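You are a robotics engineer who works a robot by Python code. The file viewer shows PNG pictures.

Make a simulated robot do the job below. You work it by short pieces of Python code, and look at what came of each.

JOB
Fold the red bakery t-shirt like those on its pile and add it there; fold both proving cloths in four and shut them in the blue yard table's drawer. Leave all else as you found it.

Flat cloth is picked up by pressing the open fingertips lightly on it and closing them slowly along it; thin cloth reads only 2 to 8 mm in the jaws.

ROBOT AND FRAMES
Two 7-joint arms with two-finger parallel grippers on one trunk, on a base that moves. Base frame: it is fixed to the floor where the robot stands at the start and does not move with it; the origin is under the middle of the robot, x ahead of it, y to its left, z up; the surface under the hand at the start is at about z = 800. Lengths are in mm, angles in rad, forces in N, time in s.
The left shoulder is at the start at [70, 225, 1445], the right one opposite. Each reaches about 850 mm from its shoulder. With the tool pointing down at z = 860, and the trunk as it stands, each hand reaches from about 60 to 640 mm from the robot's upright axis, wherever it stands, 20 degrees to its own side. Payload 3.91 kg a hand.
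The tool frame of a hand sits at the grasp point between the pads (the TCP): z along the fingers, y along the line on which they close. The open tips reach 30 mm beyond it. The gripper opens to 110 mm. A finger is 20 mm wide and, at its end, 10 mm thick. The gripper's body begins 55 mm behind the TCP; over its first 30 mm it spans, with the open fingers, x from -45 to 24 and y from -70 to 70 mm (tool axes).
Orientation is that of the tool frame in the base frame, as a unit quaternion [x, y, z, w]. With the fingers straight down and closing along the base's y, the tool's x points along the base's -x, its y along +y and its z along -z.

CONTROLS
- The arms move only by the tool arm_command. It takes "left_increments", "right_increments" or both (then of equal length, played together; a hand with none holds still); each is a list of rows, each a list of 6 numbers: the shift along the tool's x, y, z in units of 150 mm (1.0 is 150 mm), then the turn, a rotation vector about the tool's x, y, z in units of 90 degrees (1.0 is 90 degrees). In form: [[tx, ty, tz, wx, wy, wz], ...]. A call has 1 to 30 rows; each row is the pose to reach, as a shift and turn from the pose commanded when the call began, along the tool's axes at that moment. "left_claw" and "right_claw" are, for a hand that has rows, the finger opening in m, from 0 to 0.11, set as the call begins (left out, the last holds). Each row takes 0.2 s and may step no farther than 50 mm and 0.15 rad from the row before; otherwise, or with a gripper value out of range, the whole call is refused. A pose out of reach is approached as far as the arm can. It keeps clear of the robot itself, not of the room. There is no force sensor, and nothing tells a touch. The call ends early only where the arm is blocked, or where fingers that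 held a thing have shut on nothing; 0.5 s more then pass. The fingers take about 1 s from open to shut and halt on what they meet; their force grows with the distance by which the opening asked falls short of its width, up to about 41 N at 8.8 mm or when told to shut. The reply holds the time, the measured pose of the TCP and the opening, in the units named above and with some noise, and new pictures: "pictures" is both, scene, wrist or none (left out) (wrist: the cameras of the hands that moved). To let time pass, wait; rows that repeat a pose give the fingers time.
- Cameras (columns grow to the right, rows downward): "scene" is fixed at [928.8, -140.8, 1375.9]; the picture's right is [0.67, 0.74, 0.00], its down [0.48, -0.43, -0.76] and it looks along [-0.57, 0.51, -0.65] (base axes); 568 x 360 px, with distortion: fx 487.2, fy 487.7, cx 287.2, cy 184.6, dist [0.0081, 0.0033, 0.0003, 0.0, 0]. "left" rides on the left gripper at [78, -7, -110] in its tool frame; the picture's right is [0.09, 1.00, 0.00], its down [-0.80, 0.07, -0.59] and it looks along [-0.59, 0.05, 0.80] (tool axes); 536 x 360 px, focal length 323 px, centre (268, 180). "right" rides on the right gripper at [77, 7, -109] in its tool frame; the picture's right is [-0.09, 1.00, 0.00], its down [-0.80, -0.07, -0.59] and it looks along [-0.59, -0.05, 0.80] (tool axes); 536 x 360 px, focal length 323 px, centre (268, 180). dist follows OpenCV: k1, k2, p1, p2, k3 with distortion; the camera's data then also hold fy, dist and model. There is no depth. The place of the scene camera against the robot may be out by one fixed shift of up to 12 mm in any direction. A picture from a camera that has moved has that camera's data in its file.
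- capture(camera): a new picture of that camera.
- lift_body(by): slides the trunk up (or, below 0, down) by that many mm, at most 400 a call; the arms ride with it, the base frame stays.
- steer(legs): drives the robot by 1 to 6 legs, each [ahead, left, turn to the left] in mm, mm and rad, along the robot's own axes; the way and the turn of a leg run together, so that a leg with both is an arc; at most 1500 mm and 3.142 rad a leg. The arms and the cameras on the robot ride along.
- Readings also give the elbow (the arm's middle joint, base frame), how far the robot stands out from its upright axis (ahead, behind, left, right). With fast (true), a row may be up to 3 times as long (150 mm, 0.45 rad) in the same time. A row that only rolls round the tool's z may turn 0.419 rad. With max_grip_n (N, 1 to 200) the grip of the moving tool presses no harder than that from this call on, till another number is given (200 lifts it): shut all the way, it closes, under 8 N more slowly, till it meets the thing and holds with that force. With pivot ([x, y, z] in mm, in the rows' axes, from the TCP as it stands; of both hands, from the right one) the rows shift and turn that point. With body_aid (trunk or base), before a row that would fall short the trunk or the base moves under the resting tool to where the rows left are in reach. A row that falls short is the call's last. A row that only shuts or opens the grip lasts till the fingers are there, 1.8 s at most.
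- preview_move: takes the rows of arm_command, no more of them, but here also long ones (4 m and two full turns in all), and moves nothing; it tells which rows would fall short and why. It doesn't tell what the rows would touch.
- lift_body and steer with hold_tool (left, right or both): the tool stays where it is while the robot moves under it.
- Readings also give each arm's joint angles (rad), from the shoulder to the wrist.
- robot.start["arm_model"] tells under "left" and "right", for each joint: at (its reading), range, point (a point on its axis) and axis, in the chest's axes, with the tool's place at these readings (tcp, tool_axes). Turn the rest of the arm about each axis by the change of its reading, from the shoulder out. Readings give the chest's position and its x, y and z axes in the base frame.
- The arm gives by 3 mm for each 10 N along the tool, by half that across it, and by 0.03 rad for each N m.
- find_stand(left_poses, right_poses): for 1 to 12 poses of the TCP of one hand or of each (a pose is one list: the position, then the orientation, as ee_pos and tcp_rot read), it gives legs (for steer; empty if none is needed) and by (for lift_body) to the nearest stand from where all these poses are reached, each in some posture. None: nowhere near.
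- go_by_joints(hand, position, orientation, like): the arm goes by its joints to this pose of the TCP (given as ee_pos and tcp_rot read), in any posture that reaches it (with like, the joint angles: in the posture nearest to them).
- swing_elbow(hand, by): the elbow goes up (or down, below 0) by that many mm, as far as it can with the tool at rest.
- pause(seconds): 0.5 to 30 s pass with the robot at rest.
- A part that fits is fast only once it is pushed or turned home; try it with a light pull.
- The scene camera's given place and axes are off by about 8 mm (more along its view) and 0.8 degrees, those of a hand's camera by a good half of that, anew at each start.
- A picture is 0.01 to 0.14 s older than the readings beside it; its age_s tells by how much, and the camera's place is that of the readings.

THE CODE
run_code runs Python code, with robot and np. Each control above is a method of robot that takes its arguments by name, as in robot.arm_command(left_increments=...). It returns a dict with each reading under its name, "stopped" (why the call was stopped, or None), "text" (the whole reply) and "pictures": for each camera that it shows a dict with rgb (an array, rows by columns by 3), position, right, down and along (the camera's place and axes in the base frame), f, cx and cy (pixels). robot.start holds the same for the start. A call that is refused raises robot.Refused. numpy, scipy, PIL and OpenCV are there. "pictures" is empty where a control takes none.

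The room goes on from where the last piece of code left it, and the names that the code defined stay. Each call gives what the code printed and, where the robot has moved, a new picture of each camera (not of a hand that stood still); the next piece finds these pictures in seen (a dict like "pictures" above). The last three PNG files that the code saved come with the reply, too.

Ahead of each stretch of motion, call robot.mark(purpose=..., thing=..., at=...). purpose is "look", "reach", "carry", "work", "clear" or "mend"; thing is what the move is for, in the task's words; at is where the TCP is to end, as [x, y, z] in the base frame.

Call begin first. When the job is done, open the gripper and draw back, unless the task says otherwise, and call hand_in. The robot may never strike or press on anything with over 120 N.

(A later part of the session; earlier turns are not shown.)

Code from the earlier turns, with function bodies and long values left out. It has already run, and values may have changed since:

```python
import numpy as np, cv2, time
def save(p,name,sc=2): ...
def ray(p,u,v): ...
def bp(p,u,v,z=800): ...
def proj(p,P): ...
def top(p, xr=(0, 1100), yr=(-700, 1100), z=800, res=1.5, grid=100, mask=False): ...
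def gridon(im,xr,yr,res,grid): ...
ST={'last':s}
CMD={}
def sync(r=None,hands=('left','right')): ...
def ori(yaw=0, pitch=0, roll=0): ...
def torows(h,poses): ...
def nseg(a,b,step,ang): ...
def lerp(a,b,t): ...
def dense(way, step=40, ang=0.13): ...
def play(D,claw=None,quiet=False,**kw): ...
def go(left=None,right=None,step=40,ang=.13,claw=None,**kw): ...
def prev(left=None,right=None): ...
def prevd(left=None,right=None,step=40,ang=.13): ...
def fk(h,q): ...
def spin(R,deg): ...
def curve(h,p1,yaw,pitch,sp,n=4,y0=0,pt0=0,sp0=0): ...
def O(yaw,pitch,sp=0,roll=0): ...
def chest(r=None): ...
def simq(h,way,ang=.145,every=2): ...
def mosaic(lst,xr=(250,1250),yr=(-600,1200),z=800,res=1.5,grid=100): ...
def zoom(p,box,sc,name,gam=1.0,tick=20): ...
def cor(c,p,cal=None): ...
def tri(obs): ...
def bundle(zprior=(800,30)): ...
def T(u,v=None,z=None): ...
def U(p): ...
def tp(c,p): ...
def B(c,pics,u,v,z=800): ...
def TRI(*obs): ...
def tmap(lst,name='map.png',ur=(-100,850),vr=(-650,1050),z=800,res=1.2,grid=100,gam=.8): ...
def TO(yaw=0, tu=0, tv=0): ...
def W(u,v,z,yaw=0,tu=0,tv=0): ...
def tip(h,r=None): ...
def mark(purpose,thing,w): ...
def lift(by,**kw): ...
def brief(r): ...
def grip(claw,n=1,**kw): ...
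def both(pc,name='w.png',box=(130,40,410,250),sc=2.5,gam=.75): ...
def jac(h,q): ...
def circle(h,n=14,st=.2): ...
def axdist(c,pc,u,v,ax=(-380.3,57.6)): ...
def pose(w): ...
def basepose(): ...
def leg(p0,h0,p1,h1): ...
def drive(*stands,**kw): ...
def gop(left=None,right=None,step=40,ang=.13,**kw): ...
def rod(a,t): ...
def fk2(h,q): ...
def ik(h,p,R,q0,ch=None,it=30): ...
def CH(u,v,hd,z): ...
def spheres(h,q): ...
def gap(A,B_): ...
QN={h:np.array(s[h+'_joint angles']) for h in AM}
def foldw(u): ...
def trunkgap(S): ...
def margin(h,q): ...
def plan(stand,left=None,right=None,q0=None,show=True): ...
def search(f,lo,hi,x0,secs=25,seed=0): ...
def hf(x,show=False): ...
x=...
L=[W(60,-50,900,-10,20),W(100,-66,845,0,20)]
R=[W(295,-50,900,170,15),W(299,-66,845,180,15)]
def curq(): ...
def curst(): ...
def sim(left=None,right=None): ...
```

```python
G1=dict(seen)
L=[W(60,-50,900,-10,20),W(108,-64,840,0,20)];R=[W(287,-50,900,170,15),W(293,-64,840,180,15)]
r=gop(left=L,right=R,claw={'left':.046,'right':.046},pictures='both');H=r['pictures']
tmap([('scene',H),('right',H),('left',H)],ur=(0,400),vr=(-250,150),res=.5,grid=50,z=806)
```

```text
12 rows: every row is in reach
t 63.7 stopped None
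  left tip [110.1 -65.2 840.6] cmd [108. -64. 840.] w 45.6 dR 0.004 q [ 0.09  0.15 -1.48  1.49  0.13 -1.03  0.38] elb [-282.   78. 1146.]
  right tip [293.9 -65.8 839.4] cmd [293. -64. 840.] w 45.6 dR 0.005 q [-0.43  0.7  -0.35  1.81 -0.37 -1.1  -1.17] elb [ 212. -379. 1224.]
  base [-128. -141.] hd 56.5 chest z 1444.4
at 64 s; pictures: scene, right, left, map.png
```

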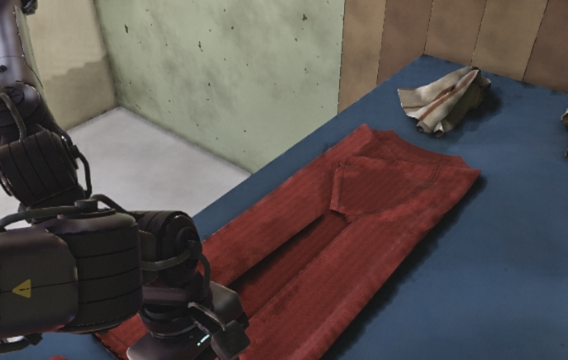

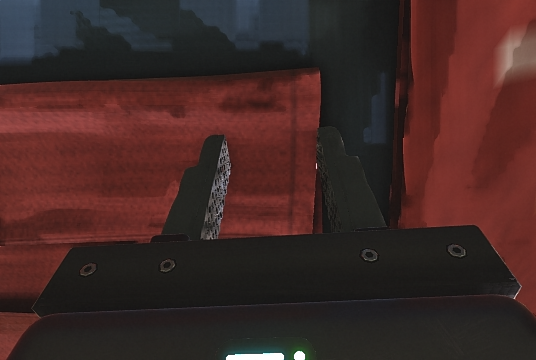

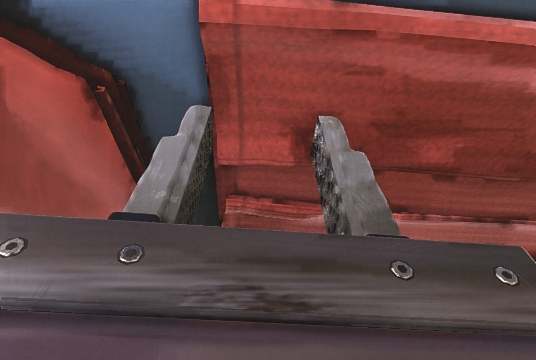

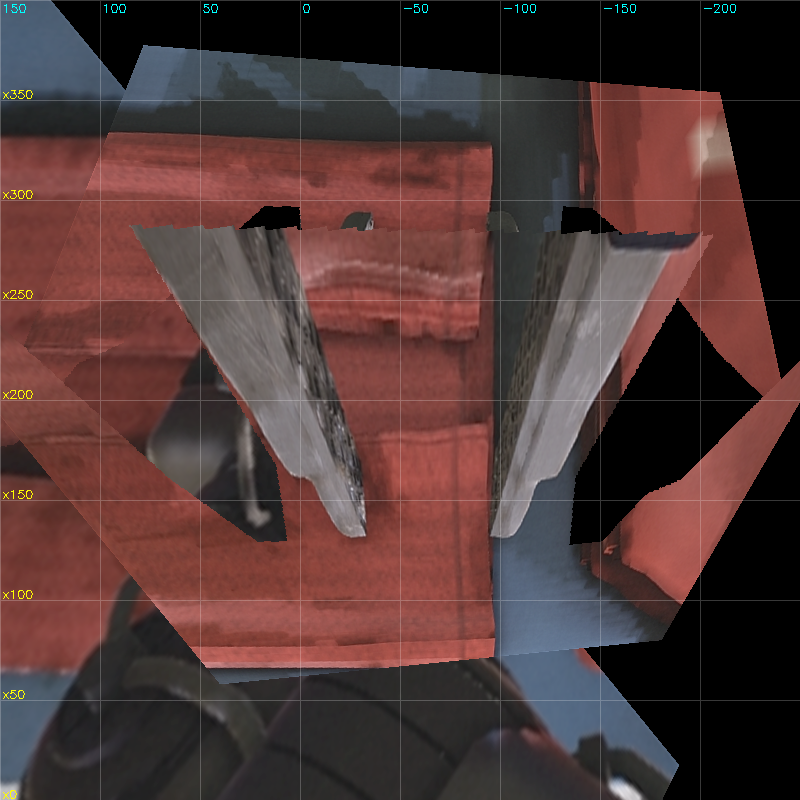

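```python
r=gop(left=[W(108,-63,815,0,20),W(108,-63,804,0,20)],right=[W(292,-63,815,180,15),W(292,-63,804,180,15)],step=[20,6])
mark('work','red t-shirt, pinch the hem',CMD['left'])
r=grip({'left':0,'right':0},max_grip_n=7.5,pictures='both');H=r['pictures'];both(H,gam=.6)
tmap([('scene',H)],ur=(-100,600),vr=(-200,800),res=.8,grid=50,z=806)
```

```text
4 rows: every row is in reach
t 64.9 stopped None
  left tip [110.6 -64.4 808. ] cmd [108. -63. 804.] w 45.6 dR 0.006 q [ 0.1   0.12 -1.48  1.35  0.11 -0.93  0.41] elb [-272.   73. 1146.]
  right tip [292.7 -64.2 806.8] cmd [292. -63. 804.] w 45.6 dR 0.002 q [-0.35  0.69 -0.47  1.69 -0.26 -1.04 -1.21] elb [ 218. -363. 1217.]
  base [-128. -141.] hd 56.5 chest z 1444.8
t 68.6 stopped None
  left tip [111.3 -65.3 807.7] cmd [108. -63. 804.] w 4.3 dR 0.006 q [ 0.09  0.11 -1.48  1.35  0.11 -0.93  0.41] elb [-272.   72. 1146.]
  right tip [292.5 -62.8 806.8] cmd [292. -63. 804.] w 11.6 dR 0.009 q [-0.35  0.7  -0.46  1.69 -0.26 -1.03 -1.2 ] elb [ 218. -364. 1217.]
  base [-128. -141.] hd 56.5 chest z 1444.4
at 69 s; pictures: scene, right, left, w.png, map.png
```

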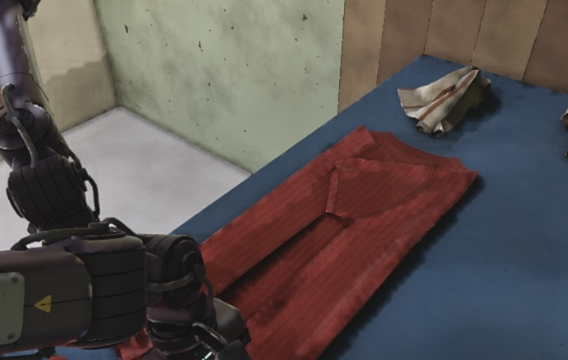

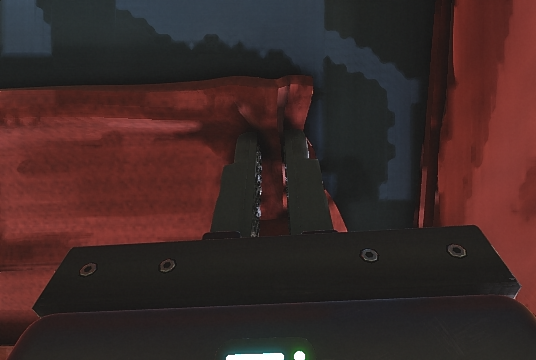

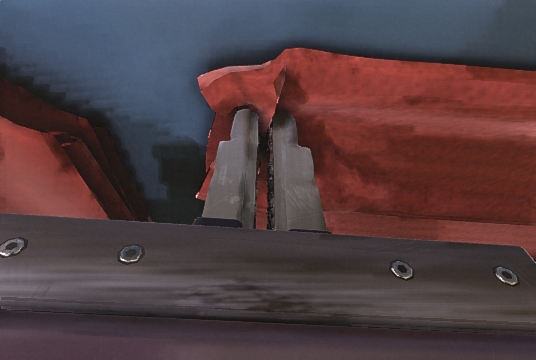

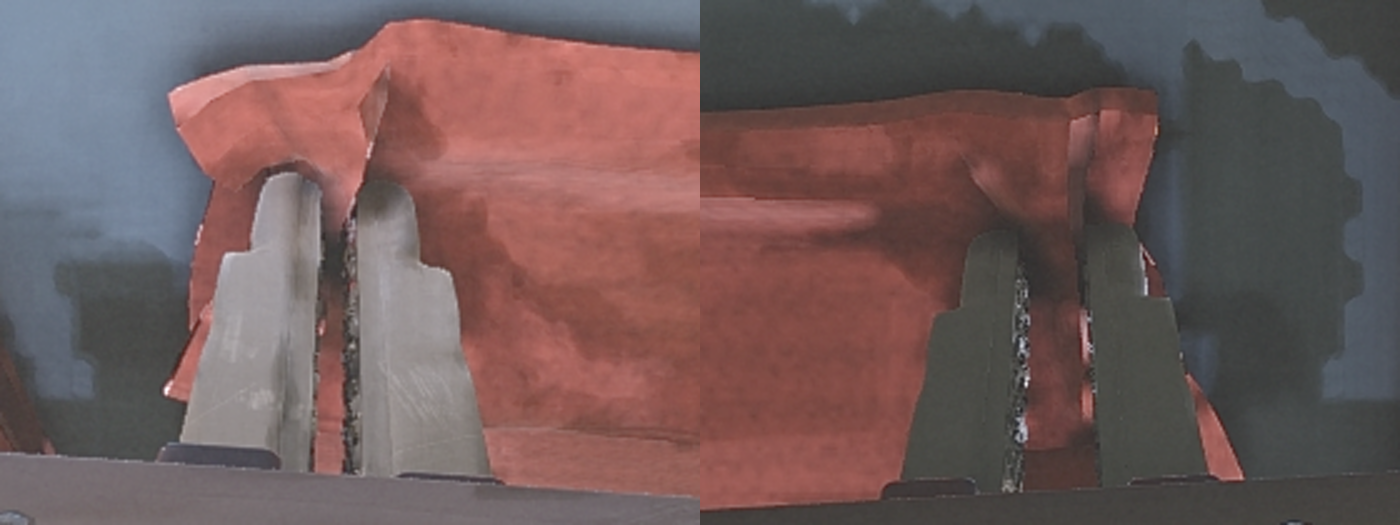

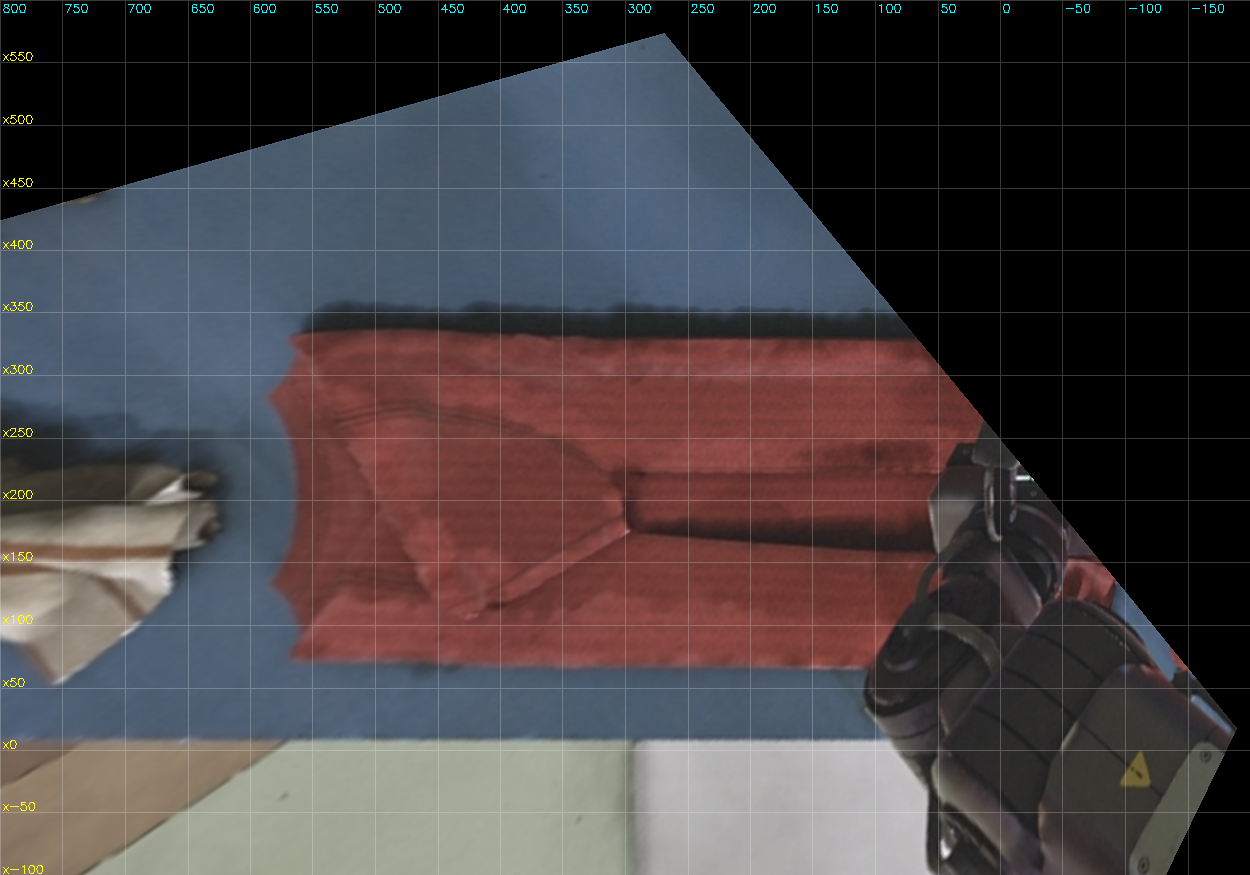

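```python
r=grip({'left':0,'right':0},max_grip_n=200)
mark('work','red t-shirt, fold hem up to the collar',W(110,505,830,0,20))
r=gop(left=[W(108,-55,830,0,20),W(108,-38,865,-2,22,8)],right=[W(292,-55,830,180,15),W(292,-38,865,180,16,8)],step=18,pictures='both');H=r['pictures'];both(H,box=(70,0,470,250),sc=1.8,gam=.6)
zoom(H['scene'],(60,180,360,360),4,'a.png',.6,0)
```

```text
t 69.5 stopped None
  left tip [111.3 -65.4 807.7] cmd [108. -63. 804.] w 4.3 dR 0.006 q [ 0.09  0.11 -1.48  1.35  0.11 -0.93  0.41] elb [-272.   72. 1146.]
  right tip [292.1 -62.9 806.8] cmd [292. -63. 804.] w 6.2 dR 0.005 q [-0.35  0.69 -0.46  1.69 -0.27 -1.04 -1.2 ] elb [ 218. -363. 1216.]
  base [-128. -142.] hd 56.5 chest z 1444.4
5 rows: every row is in reach
t 71.7 stopped None
  left tip [108.7 -39.5 865.2] cmd [108. -38. 865.] w 4.3 dR 0.006 q [ 0.24  0.18 -1.68  1.57  0.34 -1.14  0.36] elb [-268.  115. 1154.]
  right tip [292.5 -39.4 865.1] cmd [292. -38. 865.] w 5.1 dR 0.006 q [-0.47  0.77 -0.36  1.91 -0.26 -1.01 -1.17] elb [ 223. -389. 1240.]
  base [-128. -141.] hd 56.5 chest z 1444.6
at 72 s; pictures: scene, right, left, w.png, a.png
```

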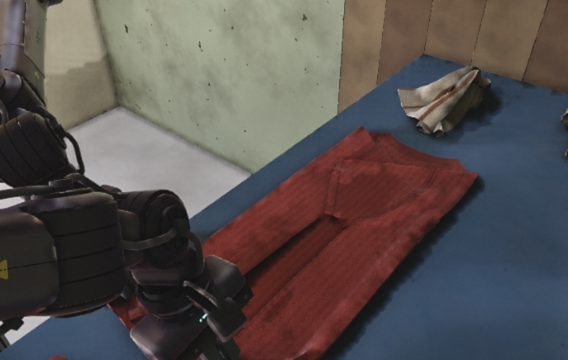

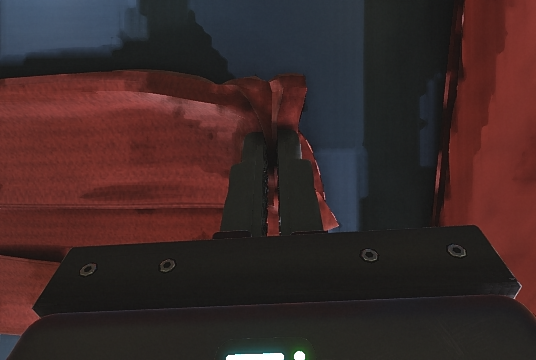

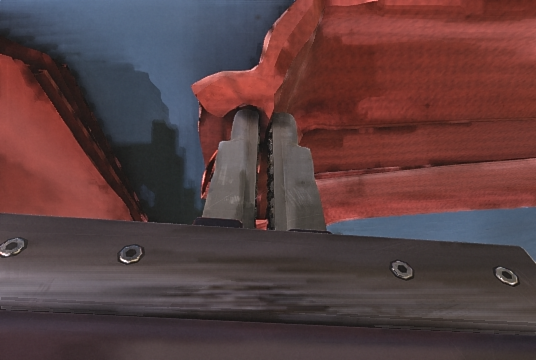

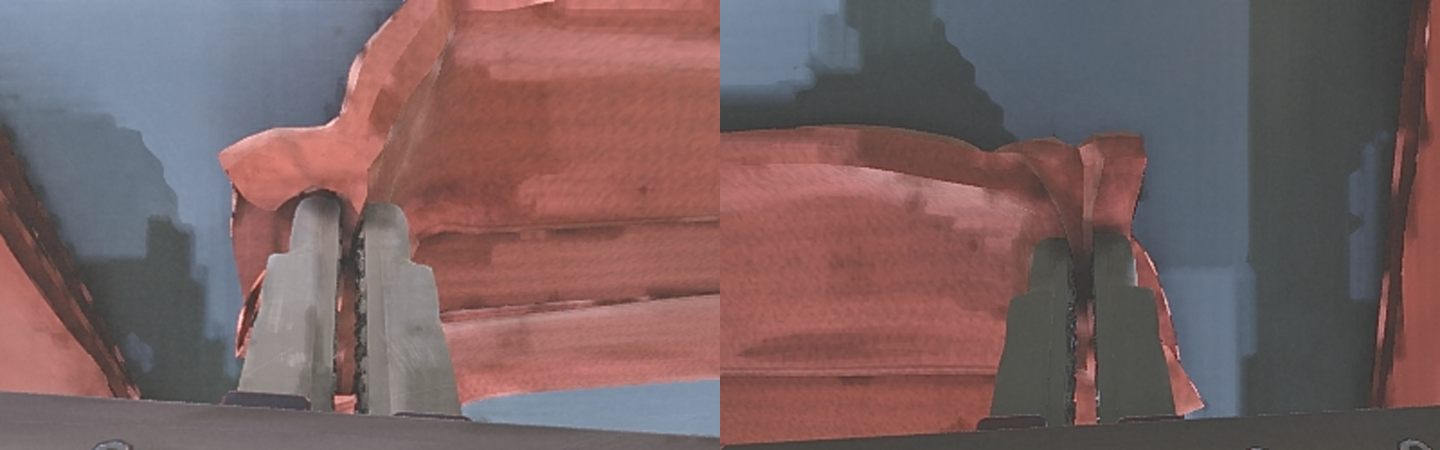

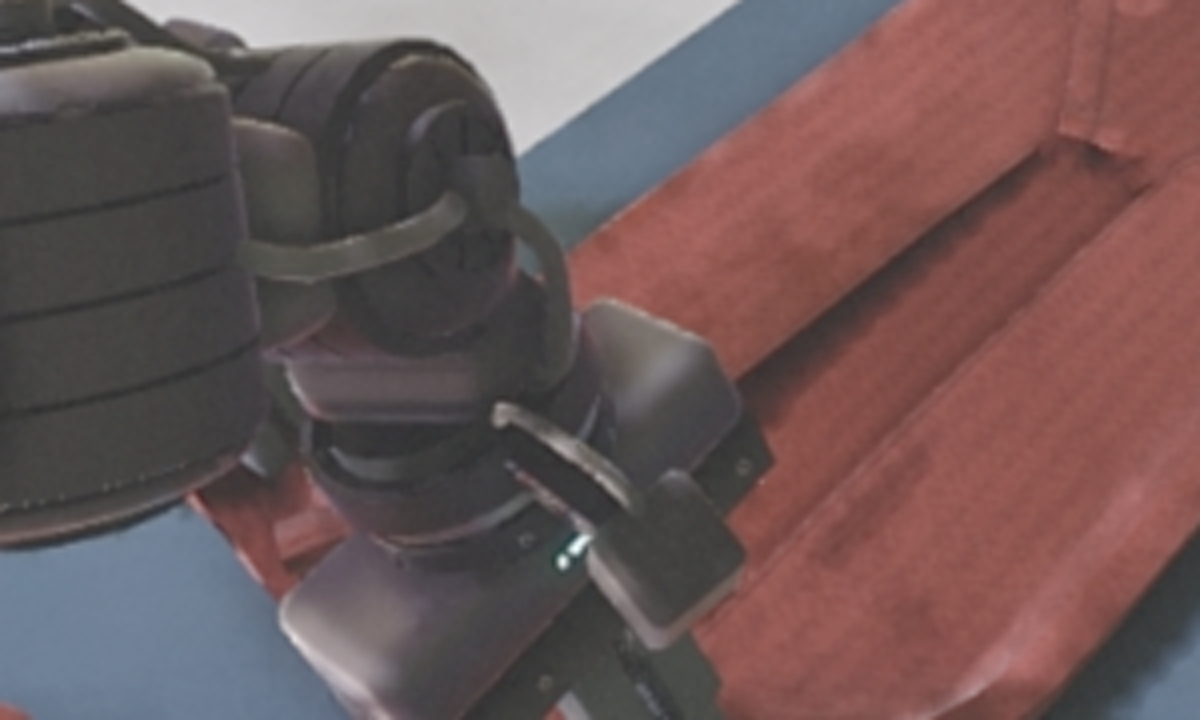

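```python
print(TRI(('scene',H,107,304),('left',H,193,86)))
for z in(810,820,830,840,850,860,870):
    X=B('scene',H,130,328,z);print(X,np.round(proj(tp('left',H['left']),X)),np.round(proj(tp('right',H['right']),X)))
zoom(H['left'],(170,0,340,240),4,'a.png',.6);zoom(H['right'],(200,50,370,250),4,'b.png',.55)
```

```text
(array([ 90.7, -68.6, 855.2]), np.float64(2.3))
[110.7 -58.  810. ] [[219.  56.]] [[315. 332.]]
[117.9 -60.8 820. ] [[215.  79.]] [[318. 335.]]
[125.1 -63.6 830. ] [[211. 102.]] [[321. 339.]]
[132.3 -66.4 840. ] [[208. 124.]] [[324. 342.]]
[139.6 -69.2 850. ] [[204. 147.]] [[328. 346.]]
[146.8 -72.1 860. ] [[200. 169.]] [[333. 351.]]
[154.  -74.9 870. ] [[196. 192.]] [[337. 356.]]
at 72 s; pictures: a.png, b.png
```

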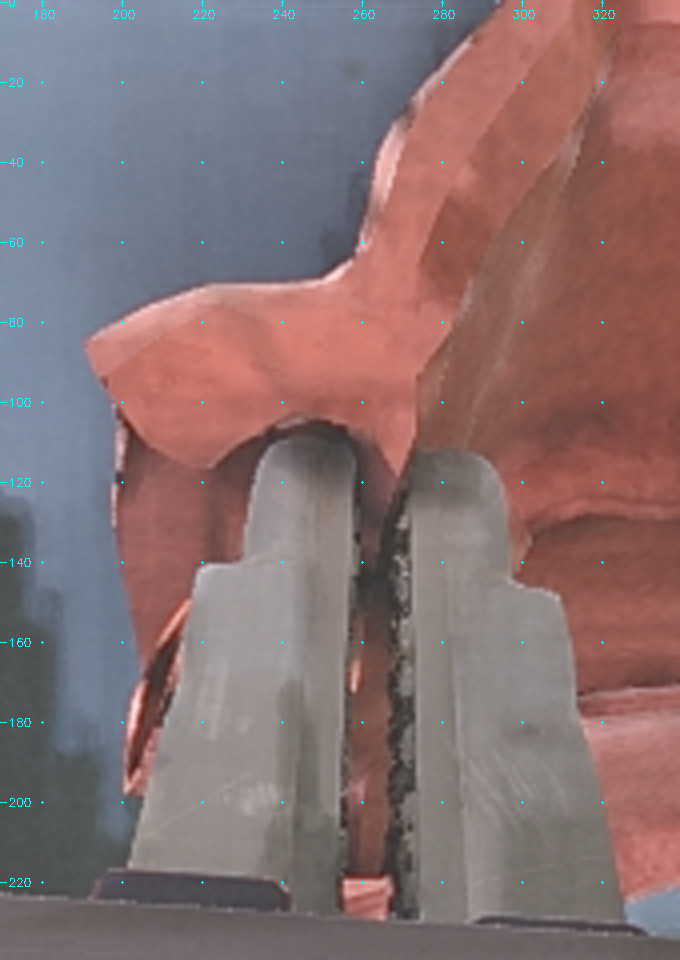

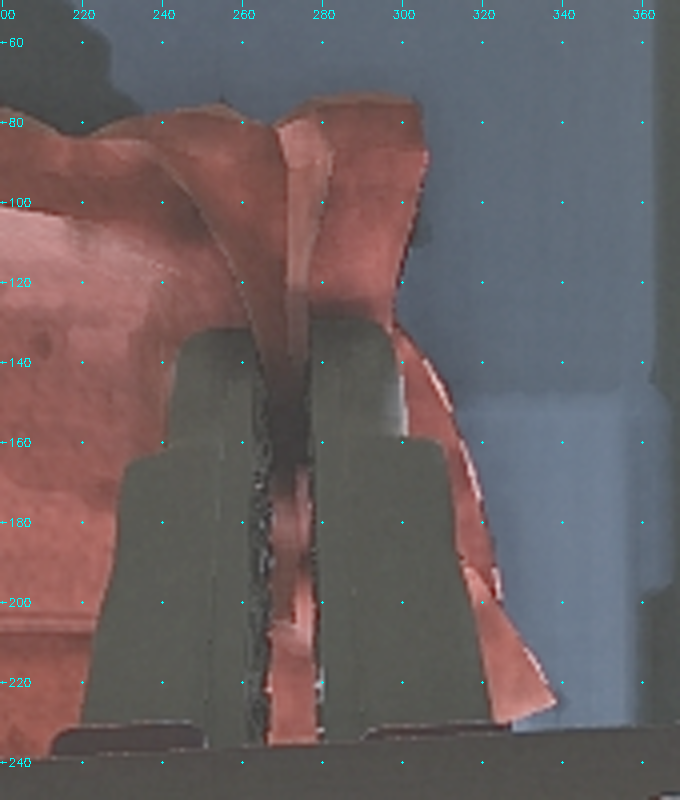

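```python
r=gop(left=[W(108,10,925,-4,25,18),W(109,100,1005,-5,28,28)],right=[W(292,10,925,180,18,15),W(294,100,1005,180,20,22)],step=28,pictures='both');H=r['pictures']
save(H['scene'],'a.png',2)
```

```text
8 rows: every row is in reach
t 74.3 stopped None
  left tip [ 110.    98.6 1005. ] cmd [ 109.  100. 1005.] w 4.1 dR 0.005 q [ 0.86  0.28 -2.07  1.96  0.68 -1.52  0.34] elb [-212.  256. 1245.]
  right tip [ 293.5   98.8 1004.4] cmd [ 294.  100. 1005.] w 5.1 dR 0.005 q [-0.27  0.61 -0.27  2.13 -0.43 -1.22 -1.15] elb [ 212. -339. 1199.]
  base [-128. -141.] hd 56.5 chest z 1444.4
at 74 s; pictures: scene, right, left, a.png
```

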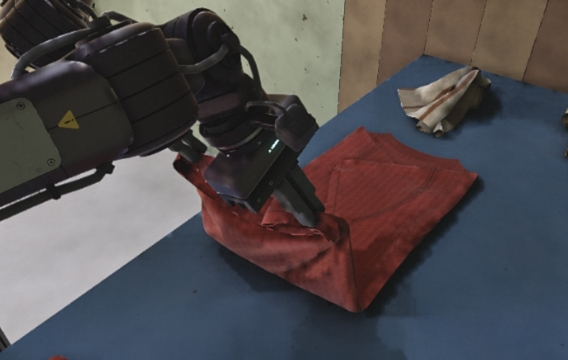

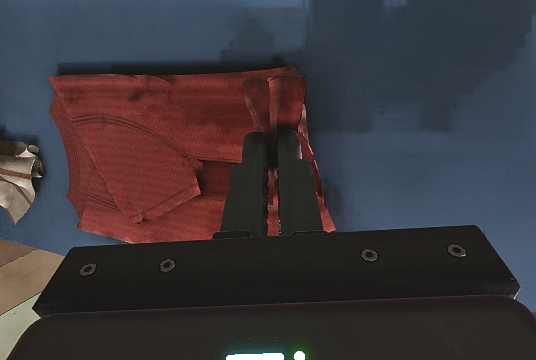

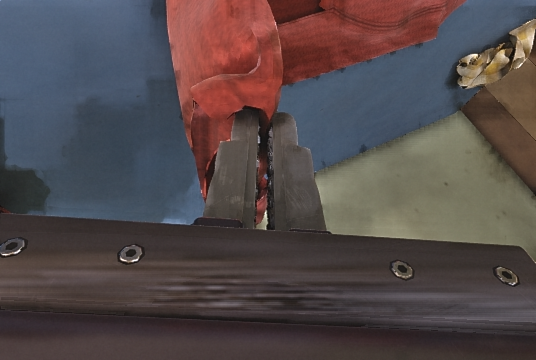

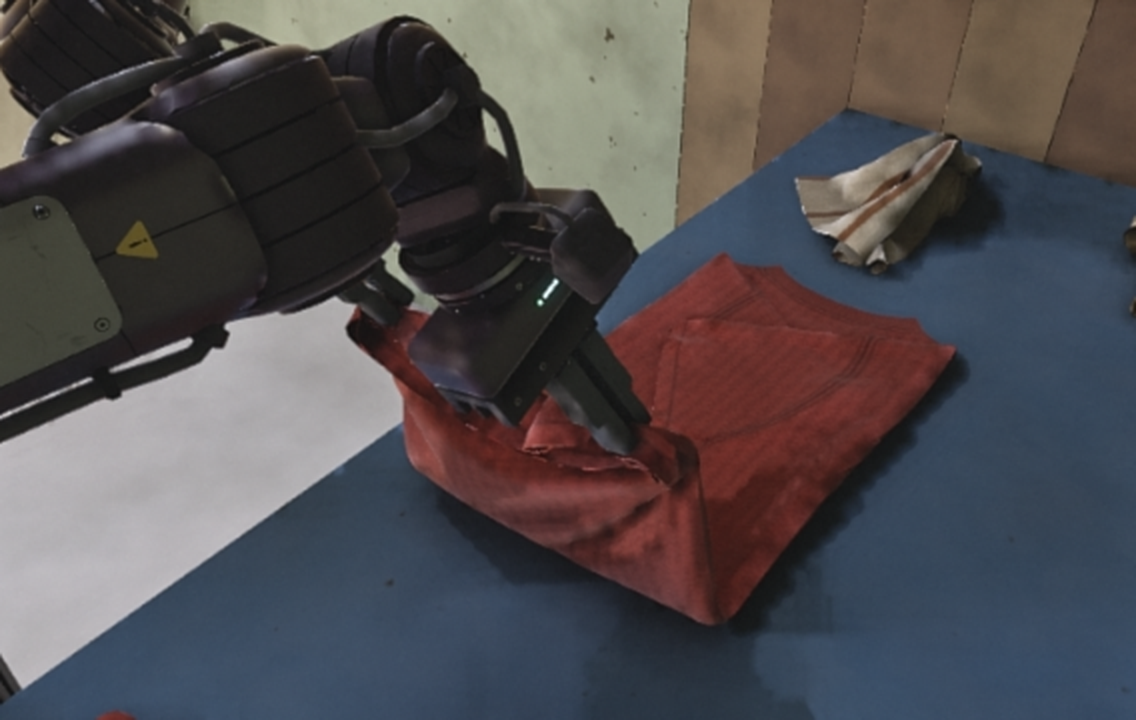

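```python
G2=H
p,h=basepose();drive((p[0]+3,p[1]+280,None))
r=gop(left=[W(112,455,920,-3,24,15),W(113,500,850,0,20,0)],right=[W(296,455,920,180,17,12),W(297,500,850,180,15,0)],step=25,pictures='both');H=r['pictures']
zoom(H['scene'],(200,60,520,330),4,'a.png',.7,0)
tmap([('scene',H)],ur=(0,450),vr=(100,750),res=.6,grid=50,z=812)
```

```text
t 77.3 stopped None
  left tip [ 107.7  377.5 1004.5] cmd [ 107.7  377.5 1004.5] w 4.1 dR 0.000 q [ 0.86  0.28 -2.07  1.96  0.68 -1.52  0.34] elb [-215.  532. 1245.]
  right tip [ 292.2  378.2 1004.5] cmd [ 292.2  378.2 1004.5] w 5.1 dR 0.000 q [-0.26  0.6  -0.26  2.13 -0.43 -1.22 -1.15] elb [ 210.  -61. 1198.]
  base [-131.  135.] hd 56.6 chest z 1444.4
9 rows: every row is in reach
t 80.4 stopped None
  left tip [113.7 500.1 850.9] cmd [113. 500. 850.] w 4.1 dR 0.005 q [ 0.12  0.17 -0.59  1.37 -0.6  -0.95  0.18] elb [-282.  382. 1151.]
  right tip [297.4 498.9 850.3] cmd [297. 500. 850.] w 4.9 dR 0.006 q [ 0.41  0.18 -0.62  1.05 -0.38 -1.27 -1.25] elb [ 206.  159. 1179.]
  base [-131.  135.] hd 56.6 chest z 1444.4
at 80 s; pictures: scene, right, left, a.png, map.png
```

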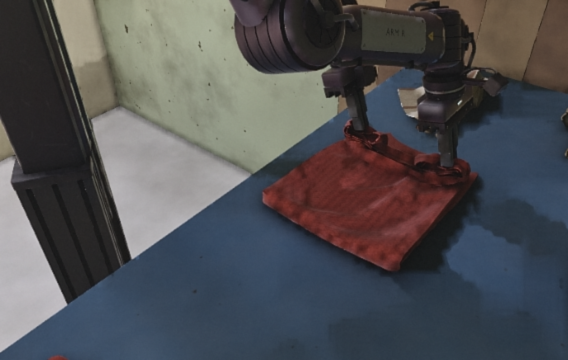

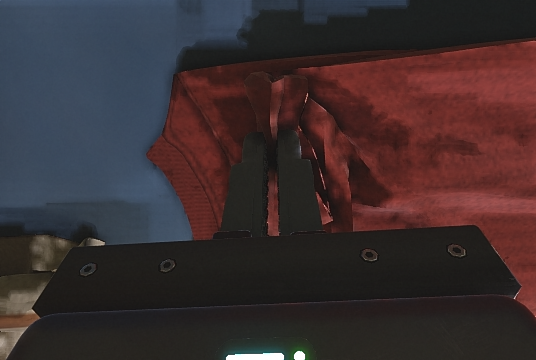

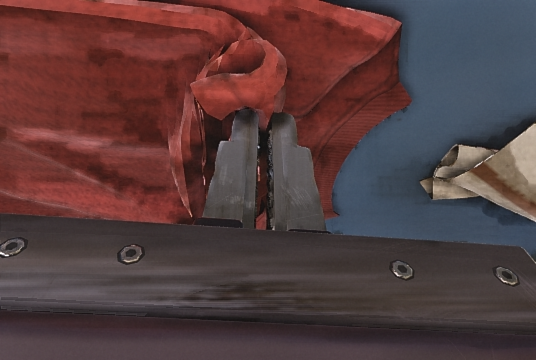

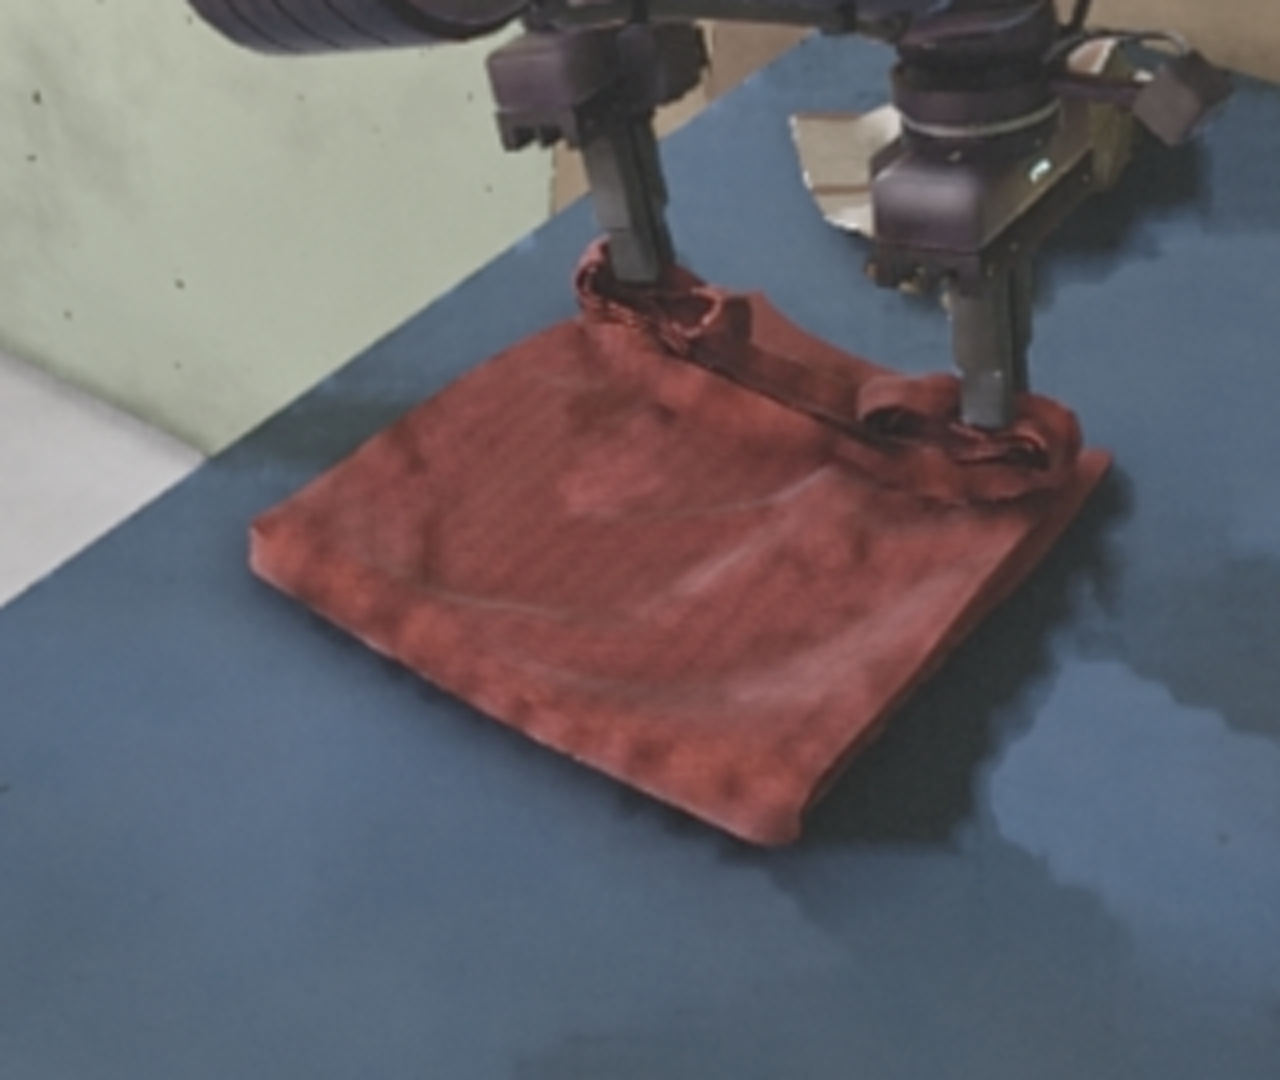

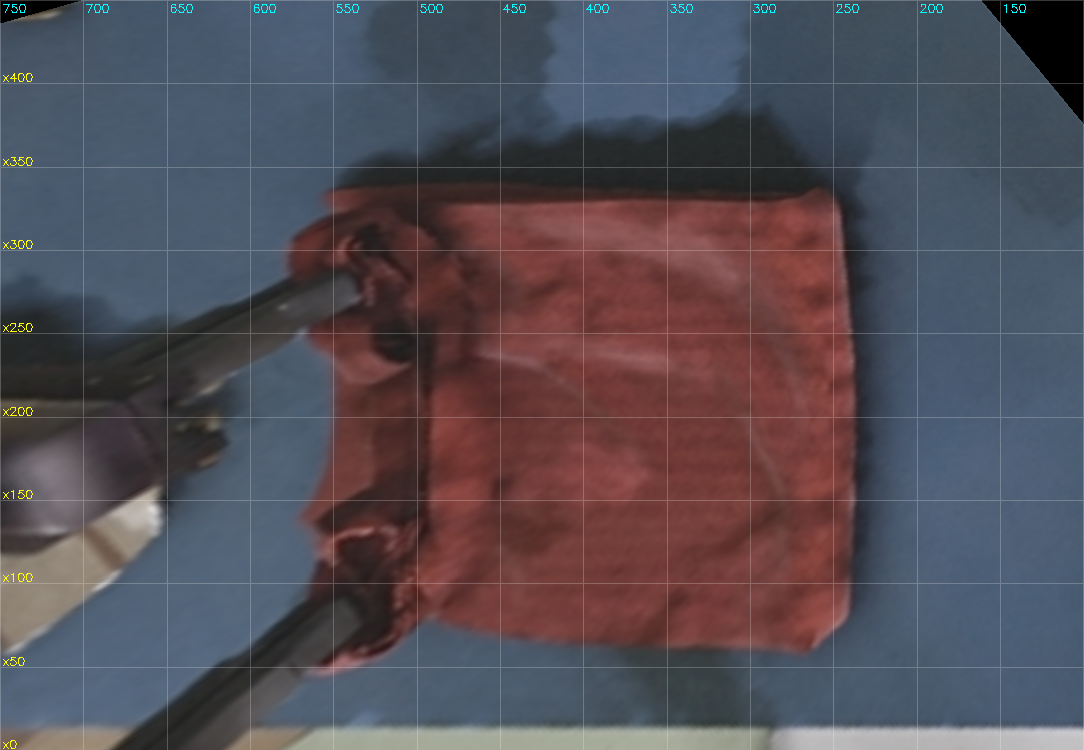

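```python
r=gop(left=[W(108,504,834,0,20,-8)],right=[W(300,504,834,180,15,-6)],step=15,quiet=True)
r=grip({'left':.085,'right':.085},pictures='both');H=r['pictures']
zoom(H['scene'],(240,80,520,300),4.5,'a.png',.7,0);both(H,box=(70,0,470,250),sc=1.8,gam=.6)
```

```text
2 rows: every row is in reach
t 83.8 stopped None
  left tip [108.  502.8 835.5] cmd [108. 504. 834.] w 84.8 dR 0.005 q [ 0.17  0.1  -0.44  1.21 -0.8  -0.91  0.19] elb [-259.  386. 1153.]
  right tip [300.6 501.9 835.1] cmd [300. 504. 834.] w 84.8 dR 0.002 q [ 0.52  0.09 -0.64  0.82 -0.36 -1.28 -1.29] elb [ 200.  198. 1193.]
  base [-131.  135.] hd 56.6 chest z 1444.4
at 84 s; pictures: scene, right, left, a.png, w.png
```

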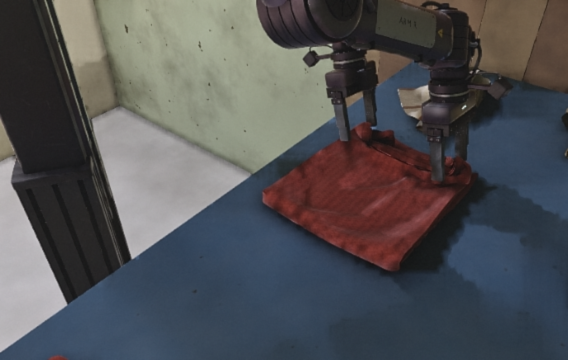

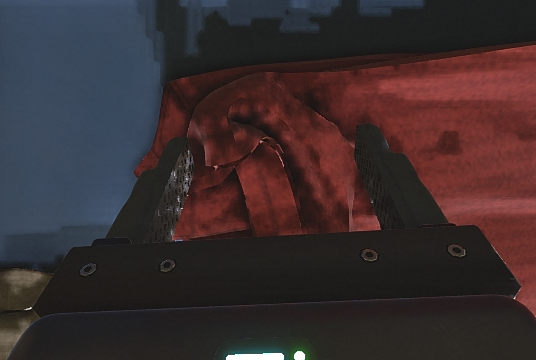

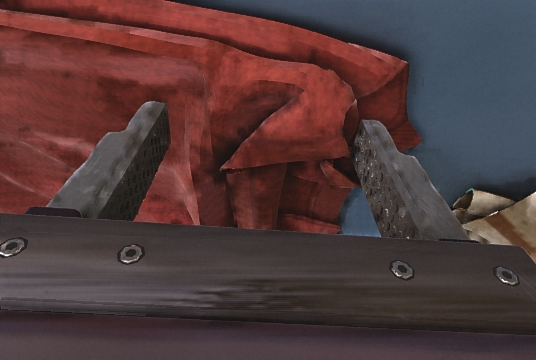

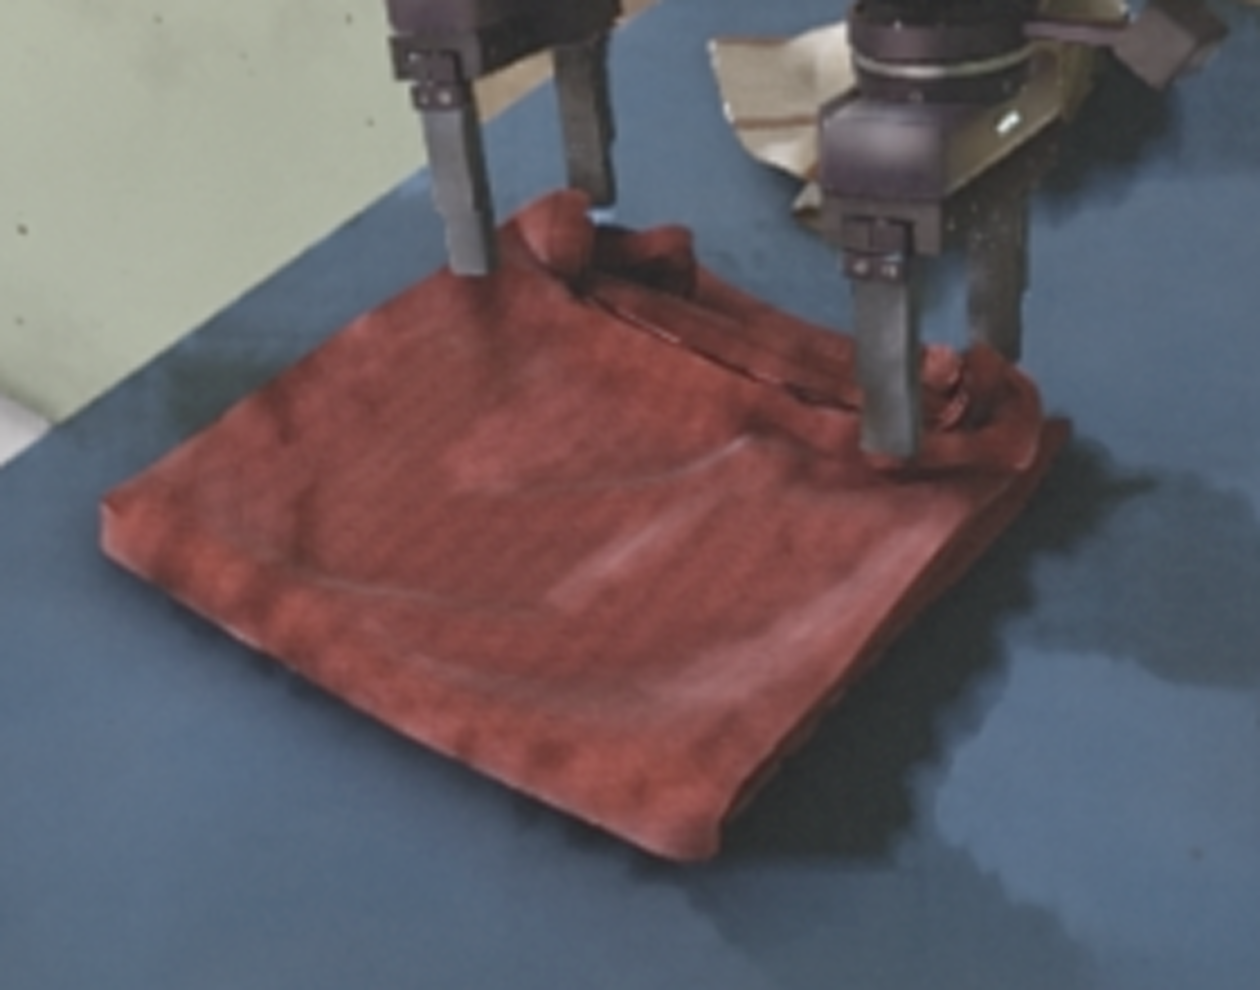

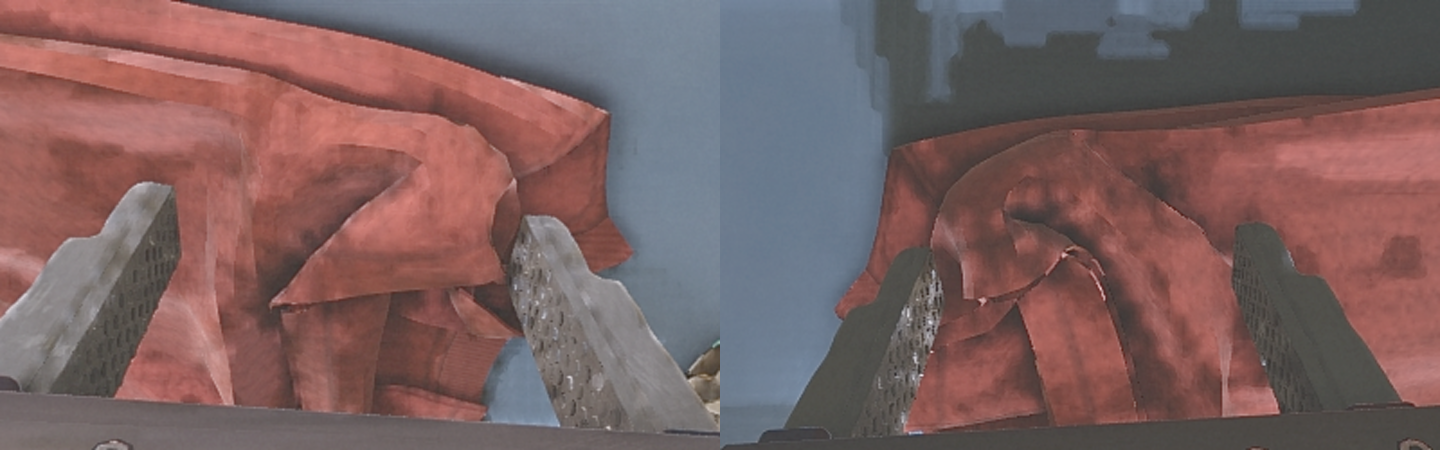

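```python
mark('work','red t-shirt, smooth the hem flat',W(118,615,840,0,20,20))
r=gop(left=[W(122,506,837,0,20,20),W(122,560,836,0,20,20)],right=[W(285,506,837,180,15,20),W(285,560,836,180,15,20)],step=14,pictures='both');H=r['pictures']
zoom(H['scene'],(240,80,520,300),4.5,'a.png',.7,0);both(H,box=(70,0,470,250),sc=1.8,gam=.6)
```

```text
8 rows: every row is in reach
t 86.0 stopped None
  left tip [122.6 558.2 837.5] cmd [122. 560. 836.] w 84.8 dR 0.004 q [ 0.26  0.27 -0.98  1.3  -0.   -0.87  0.04] elb [-284.  423. 1164.]
  right tip [285.2 558.  837.2] cmd [285. 560. 836.] w 84.8 dR 0.004 q [ 0.4   0.21 -0.76  1.03 -0.18 -0.88 -1.25] elb [ 211.  151. 1178.]
  base [-131.  135.] hd 56.6 chest z 1444.6
at 86 s; pictures: scene, right, left, a.png, w.png
```

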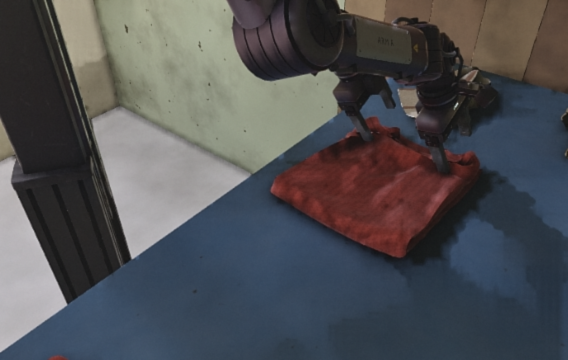

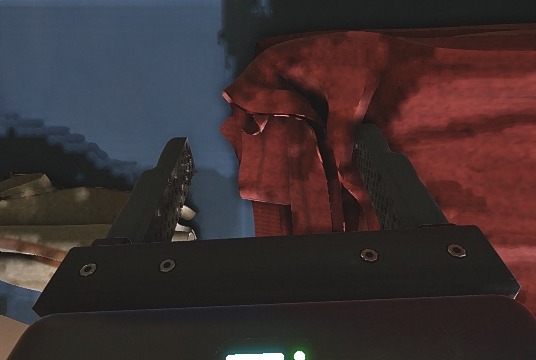

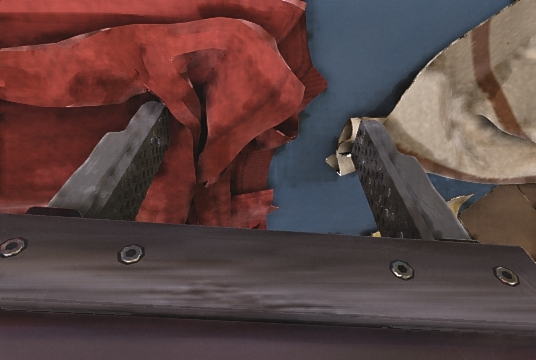

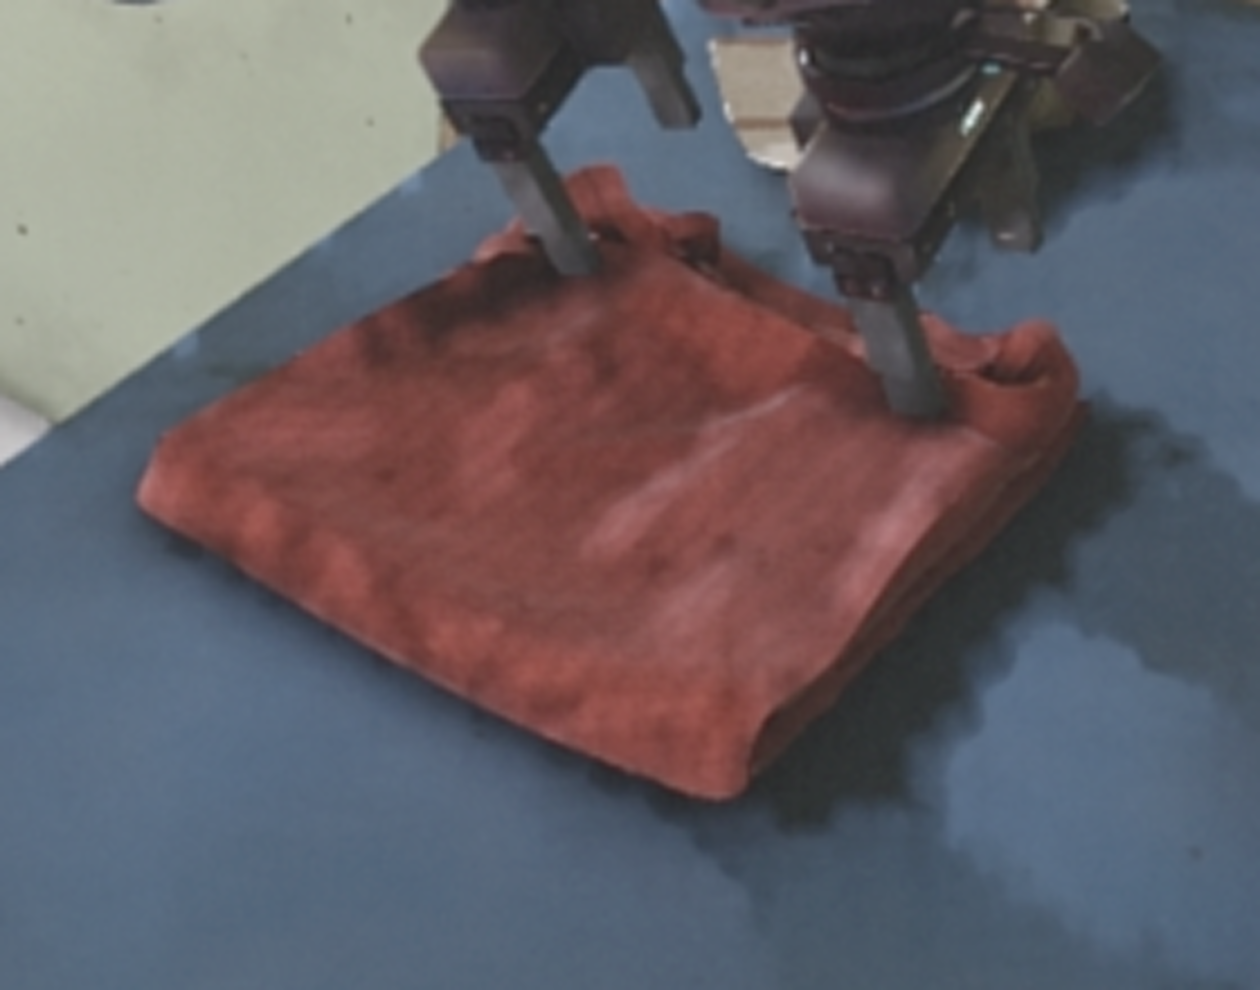

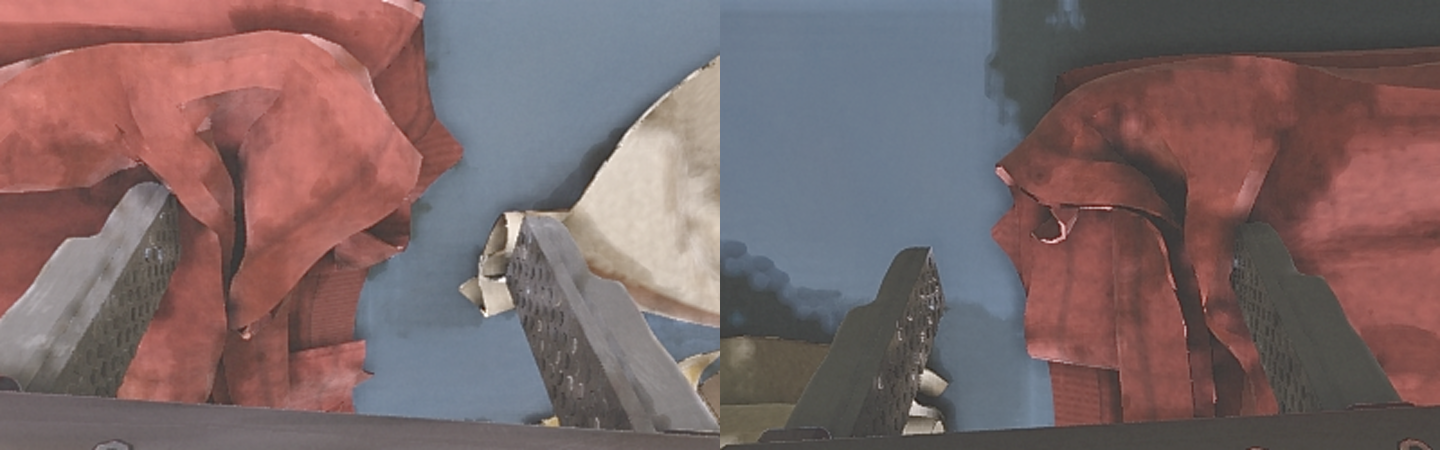

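```python
mark('mend','red t-shirt, slide the top half back',W(122,515,836,0,20,20))
r=gop(left=[W(117,515,836,0,20,20)],right=[W(287,515,836,180,15,20)],step=14,quiet=True)
mark('reach','red t-shirt, fold end',W(110,275,870,0,15))
L=[W(117,490,885,0,20,15),W(110,320,890,0,15,3),W(108,278,865,0,12,0)];R=[W(287,490,885,180,15,15),W(292,320,890,180,10,3),W(294,278,865,180,8,0)]
sim(L,R)
r=gop(left=L,right=R,pictures='both');H=r['pictures']
zoom(H['scene'],(240,80,520,300),4.5,'a.png',.7,0)
tmap([('scene',H)],ur=(0,450),vr=(100,750),res=.6,grid=50,z=812)
```

```text
4 rows: every row is in reach
0 l [ 0.2  0.3 -1.1  1.3  0.1 -0.9  0. ] e0.00 elb[-290  410 1160] | r [ 0.3  0.3 -0.7  1.2 -0.2 -0.9 -1.2] e0.00 elb[ 220  110 1170] gap 84 trunk 69 joint 99
1 l [ 0.1  0.3 -0.9  1.6 -0.1 -1.1  0.1] e0.00 elb[-310  400 1160] | r [ 0.2  0.4 -0.6  1.4 -0.4 -1.1 -1.2] e0.00 elb[ 220   90 1170] gap 83 trunk 71 joint 102
2 l [ 0.   0.2 -1.1  1.7 -0.  -1.2  0.1] e0.00 elb[-300  340 1150] | r [-0.2  0.4 -0.1  1.7 -0.8 -1.3 -1.2] e0.00 elb[ 160  -20 1160] gap 88 trunk 61 joint 82
3 l [-0.   0.1 -1.1  1.5 -0.  -1.2  0.2] e0.00 elb[-290  320 1140] | r [-0.3  0.4 -0.1  1.7 -0.8 -1.3 -1.2] e0.00 elb[ 160  -40 1170] gap 97 trunk 55 joint 75
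9 rows: every row is in reach
t 90.6 stopped None
  left tip [108.5 275.8 866.3] cmd [108. 278. 865.] w 84.8 dR 0.001 q [-0.02  0.12 -1.14  1.57  0.02 -1.24  0.14] elb [-291.  327. 1144.]
  right tip [294.6 276.2 865.8] cmd [294. 278. 865.] w 84.8 dR 0.002 q [-0.28  0.38 -0.07  1.74 -0.79 -1.27 -1.19] elb [ 157.  -40. 1171.]
  base [-131.  135.] hd 56.6 chest z 1444.3
at 91 s; pictures: scene, right, left, a.png, map.png
```

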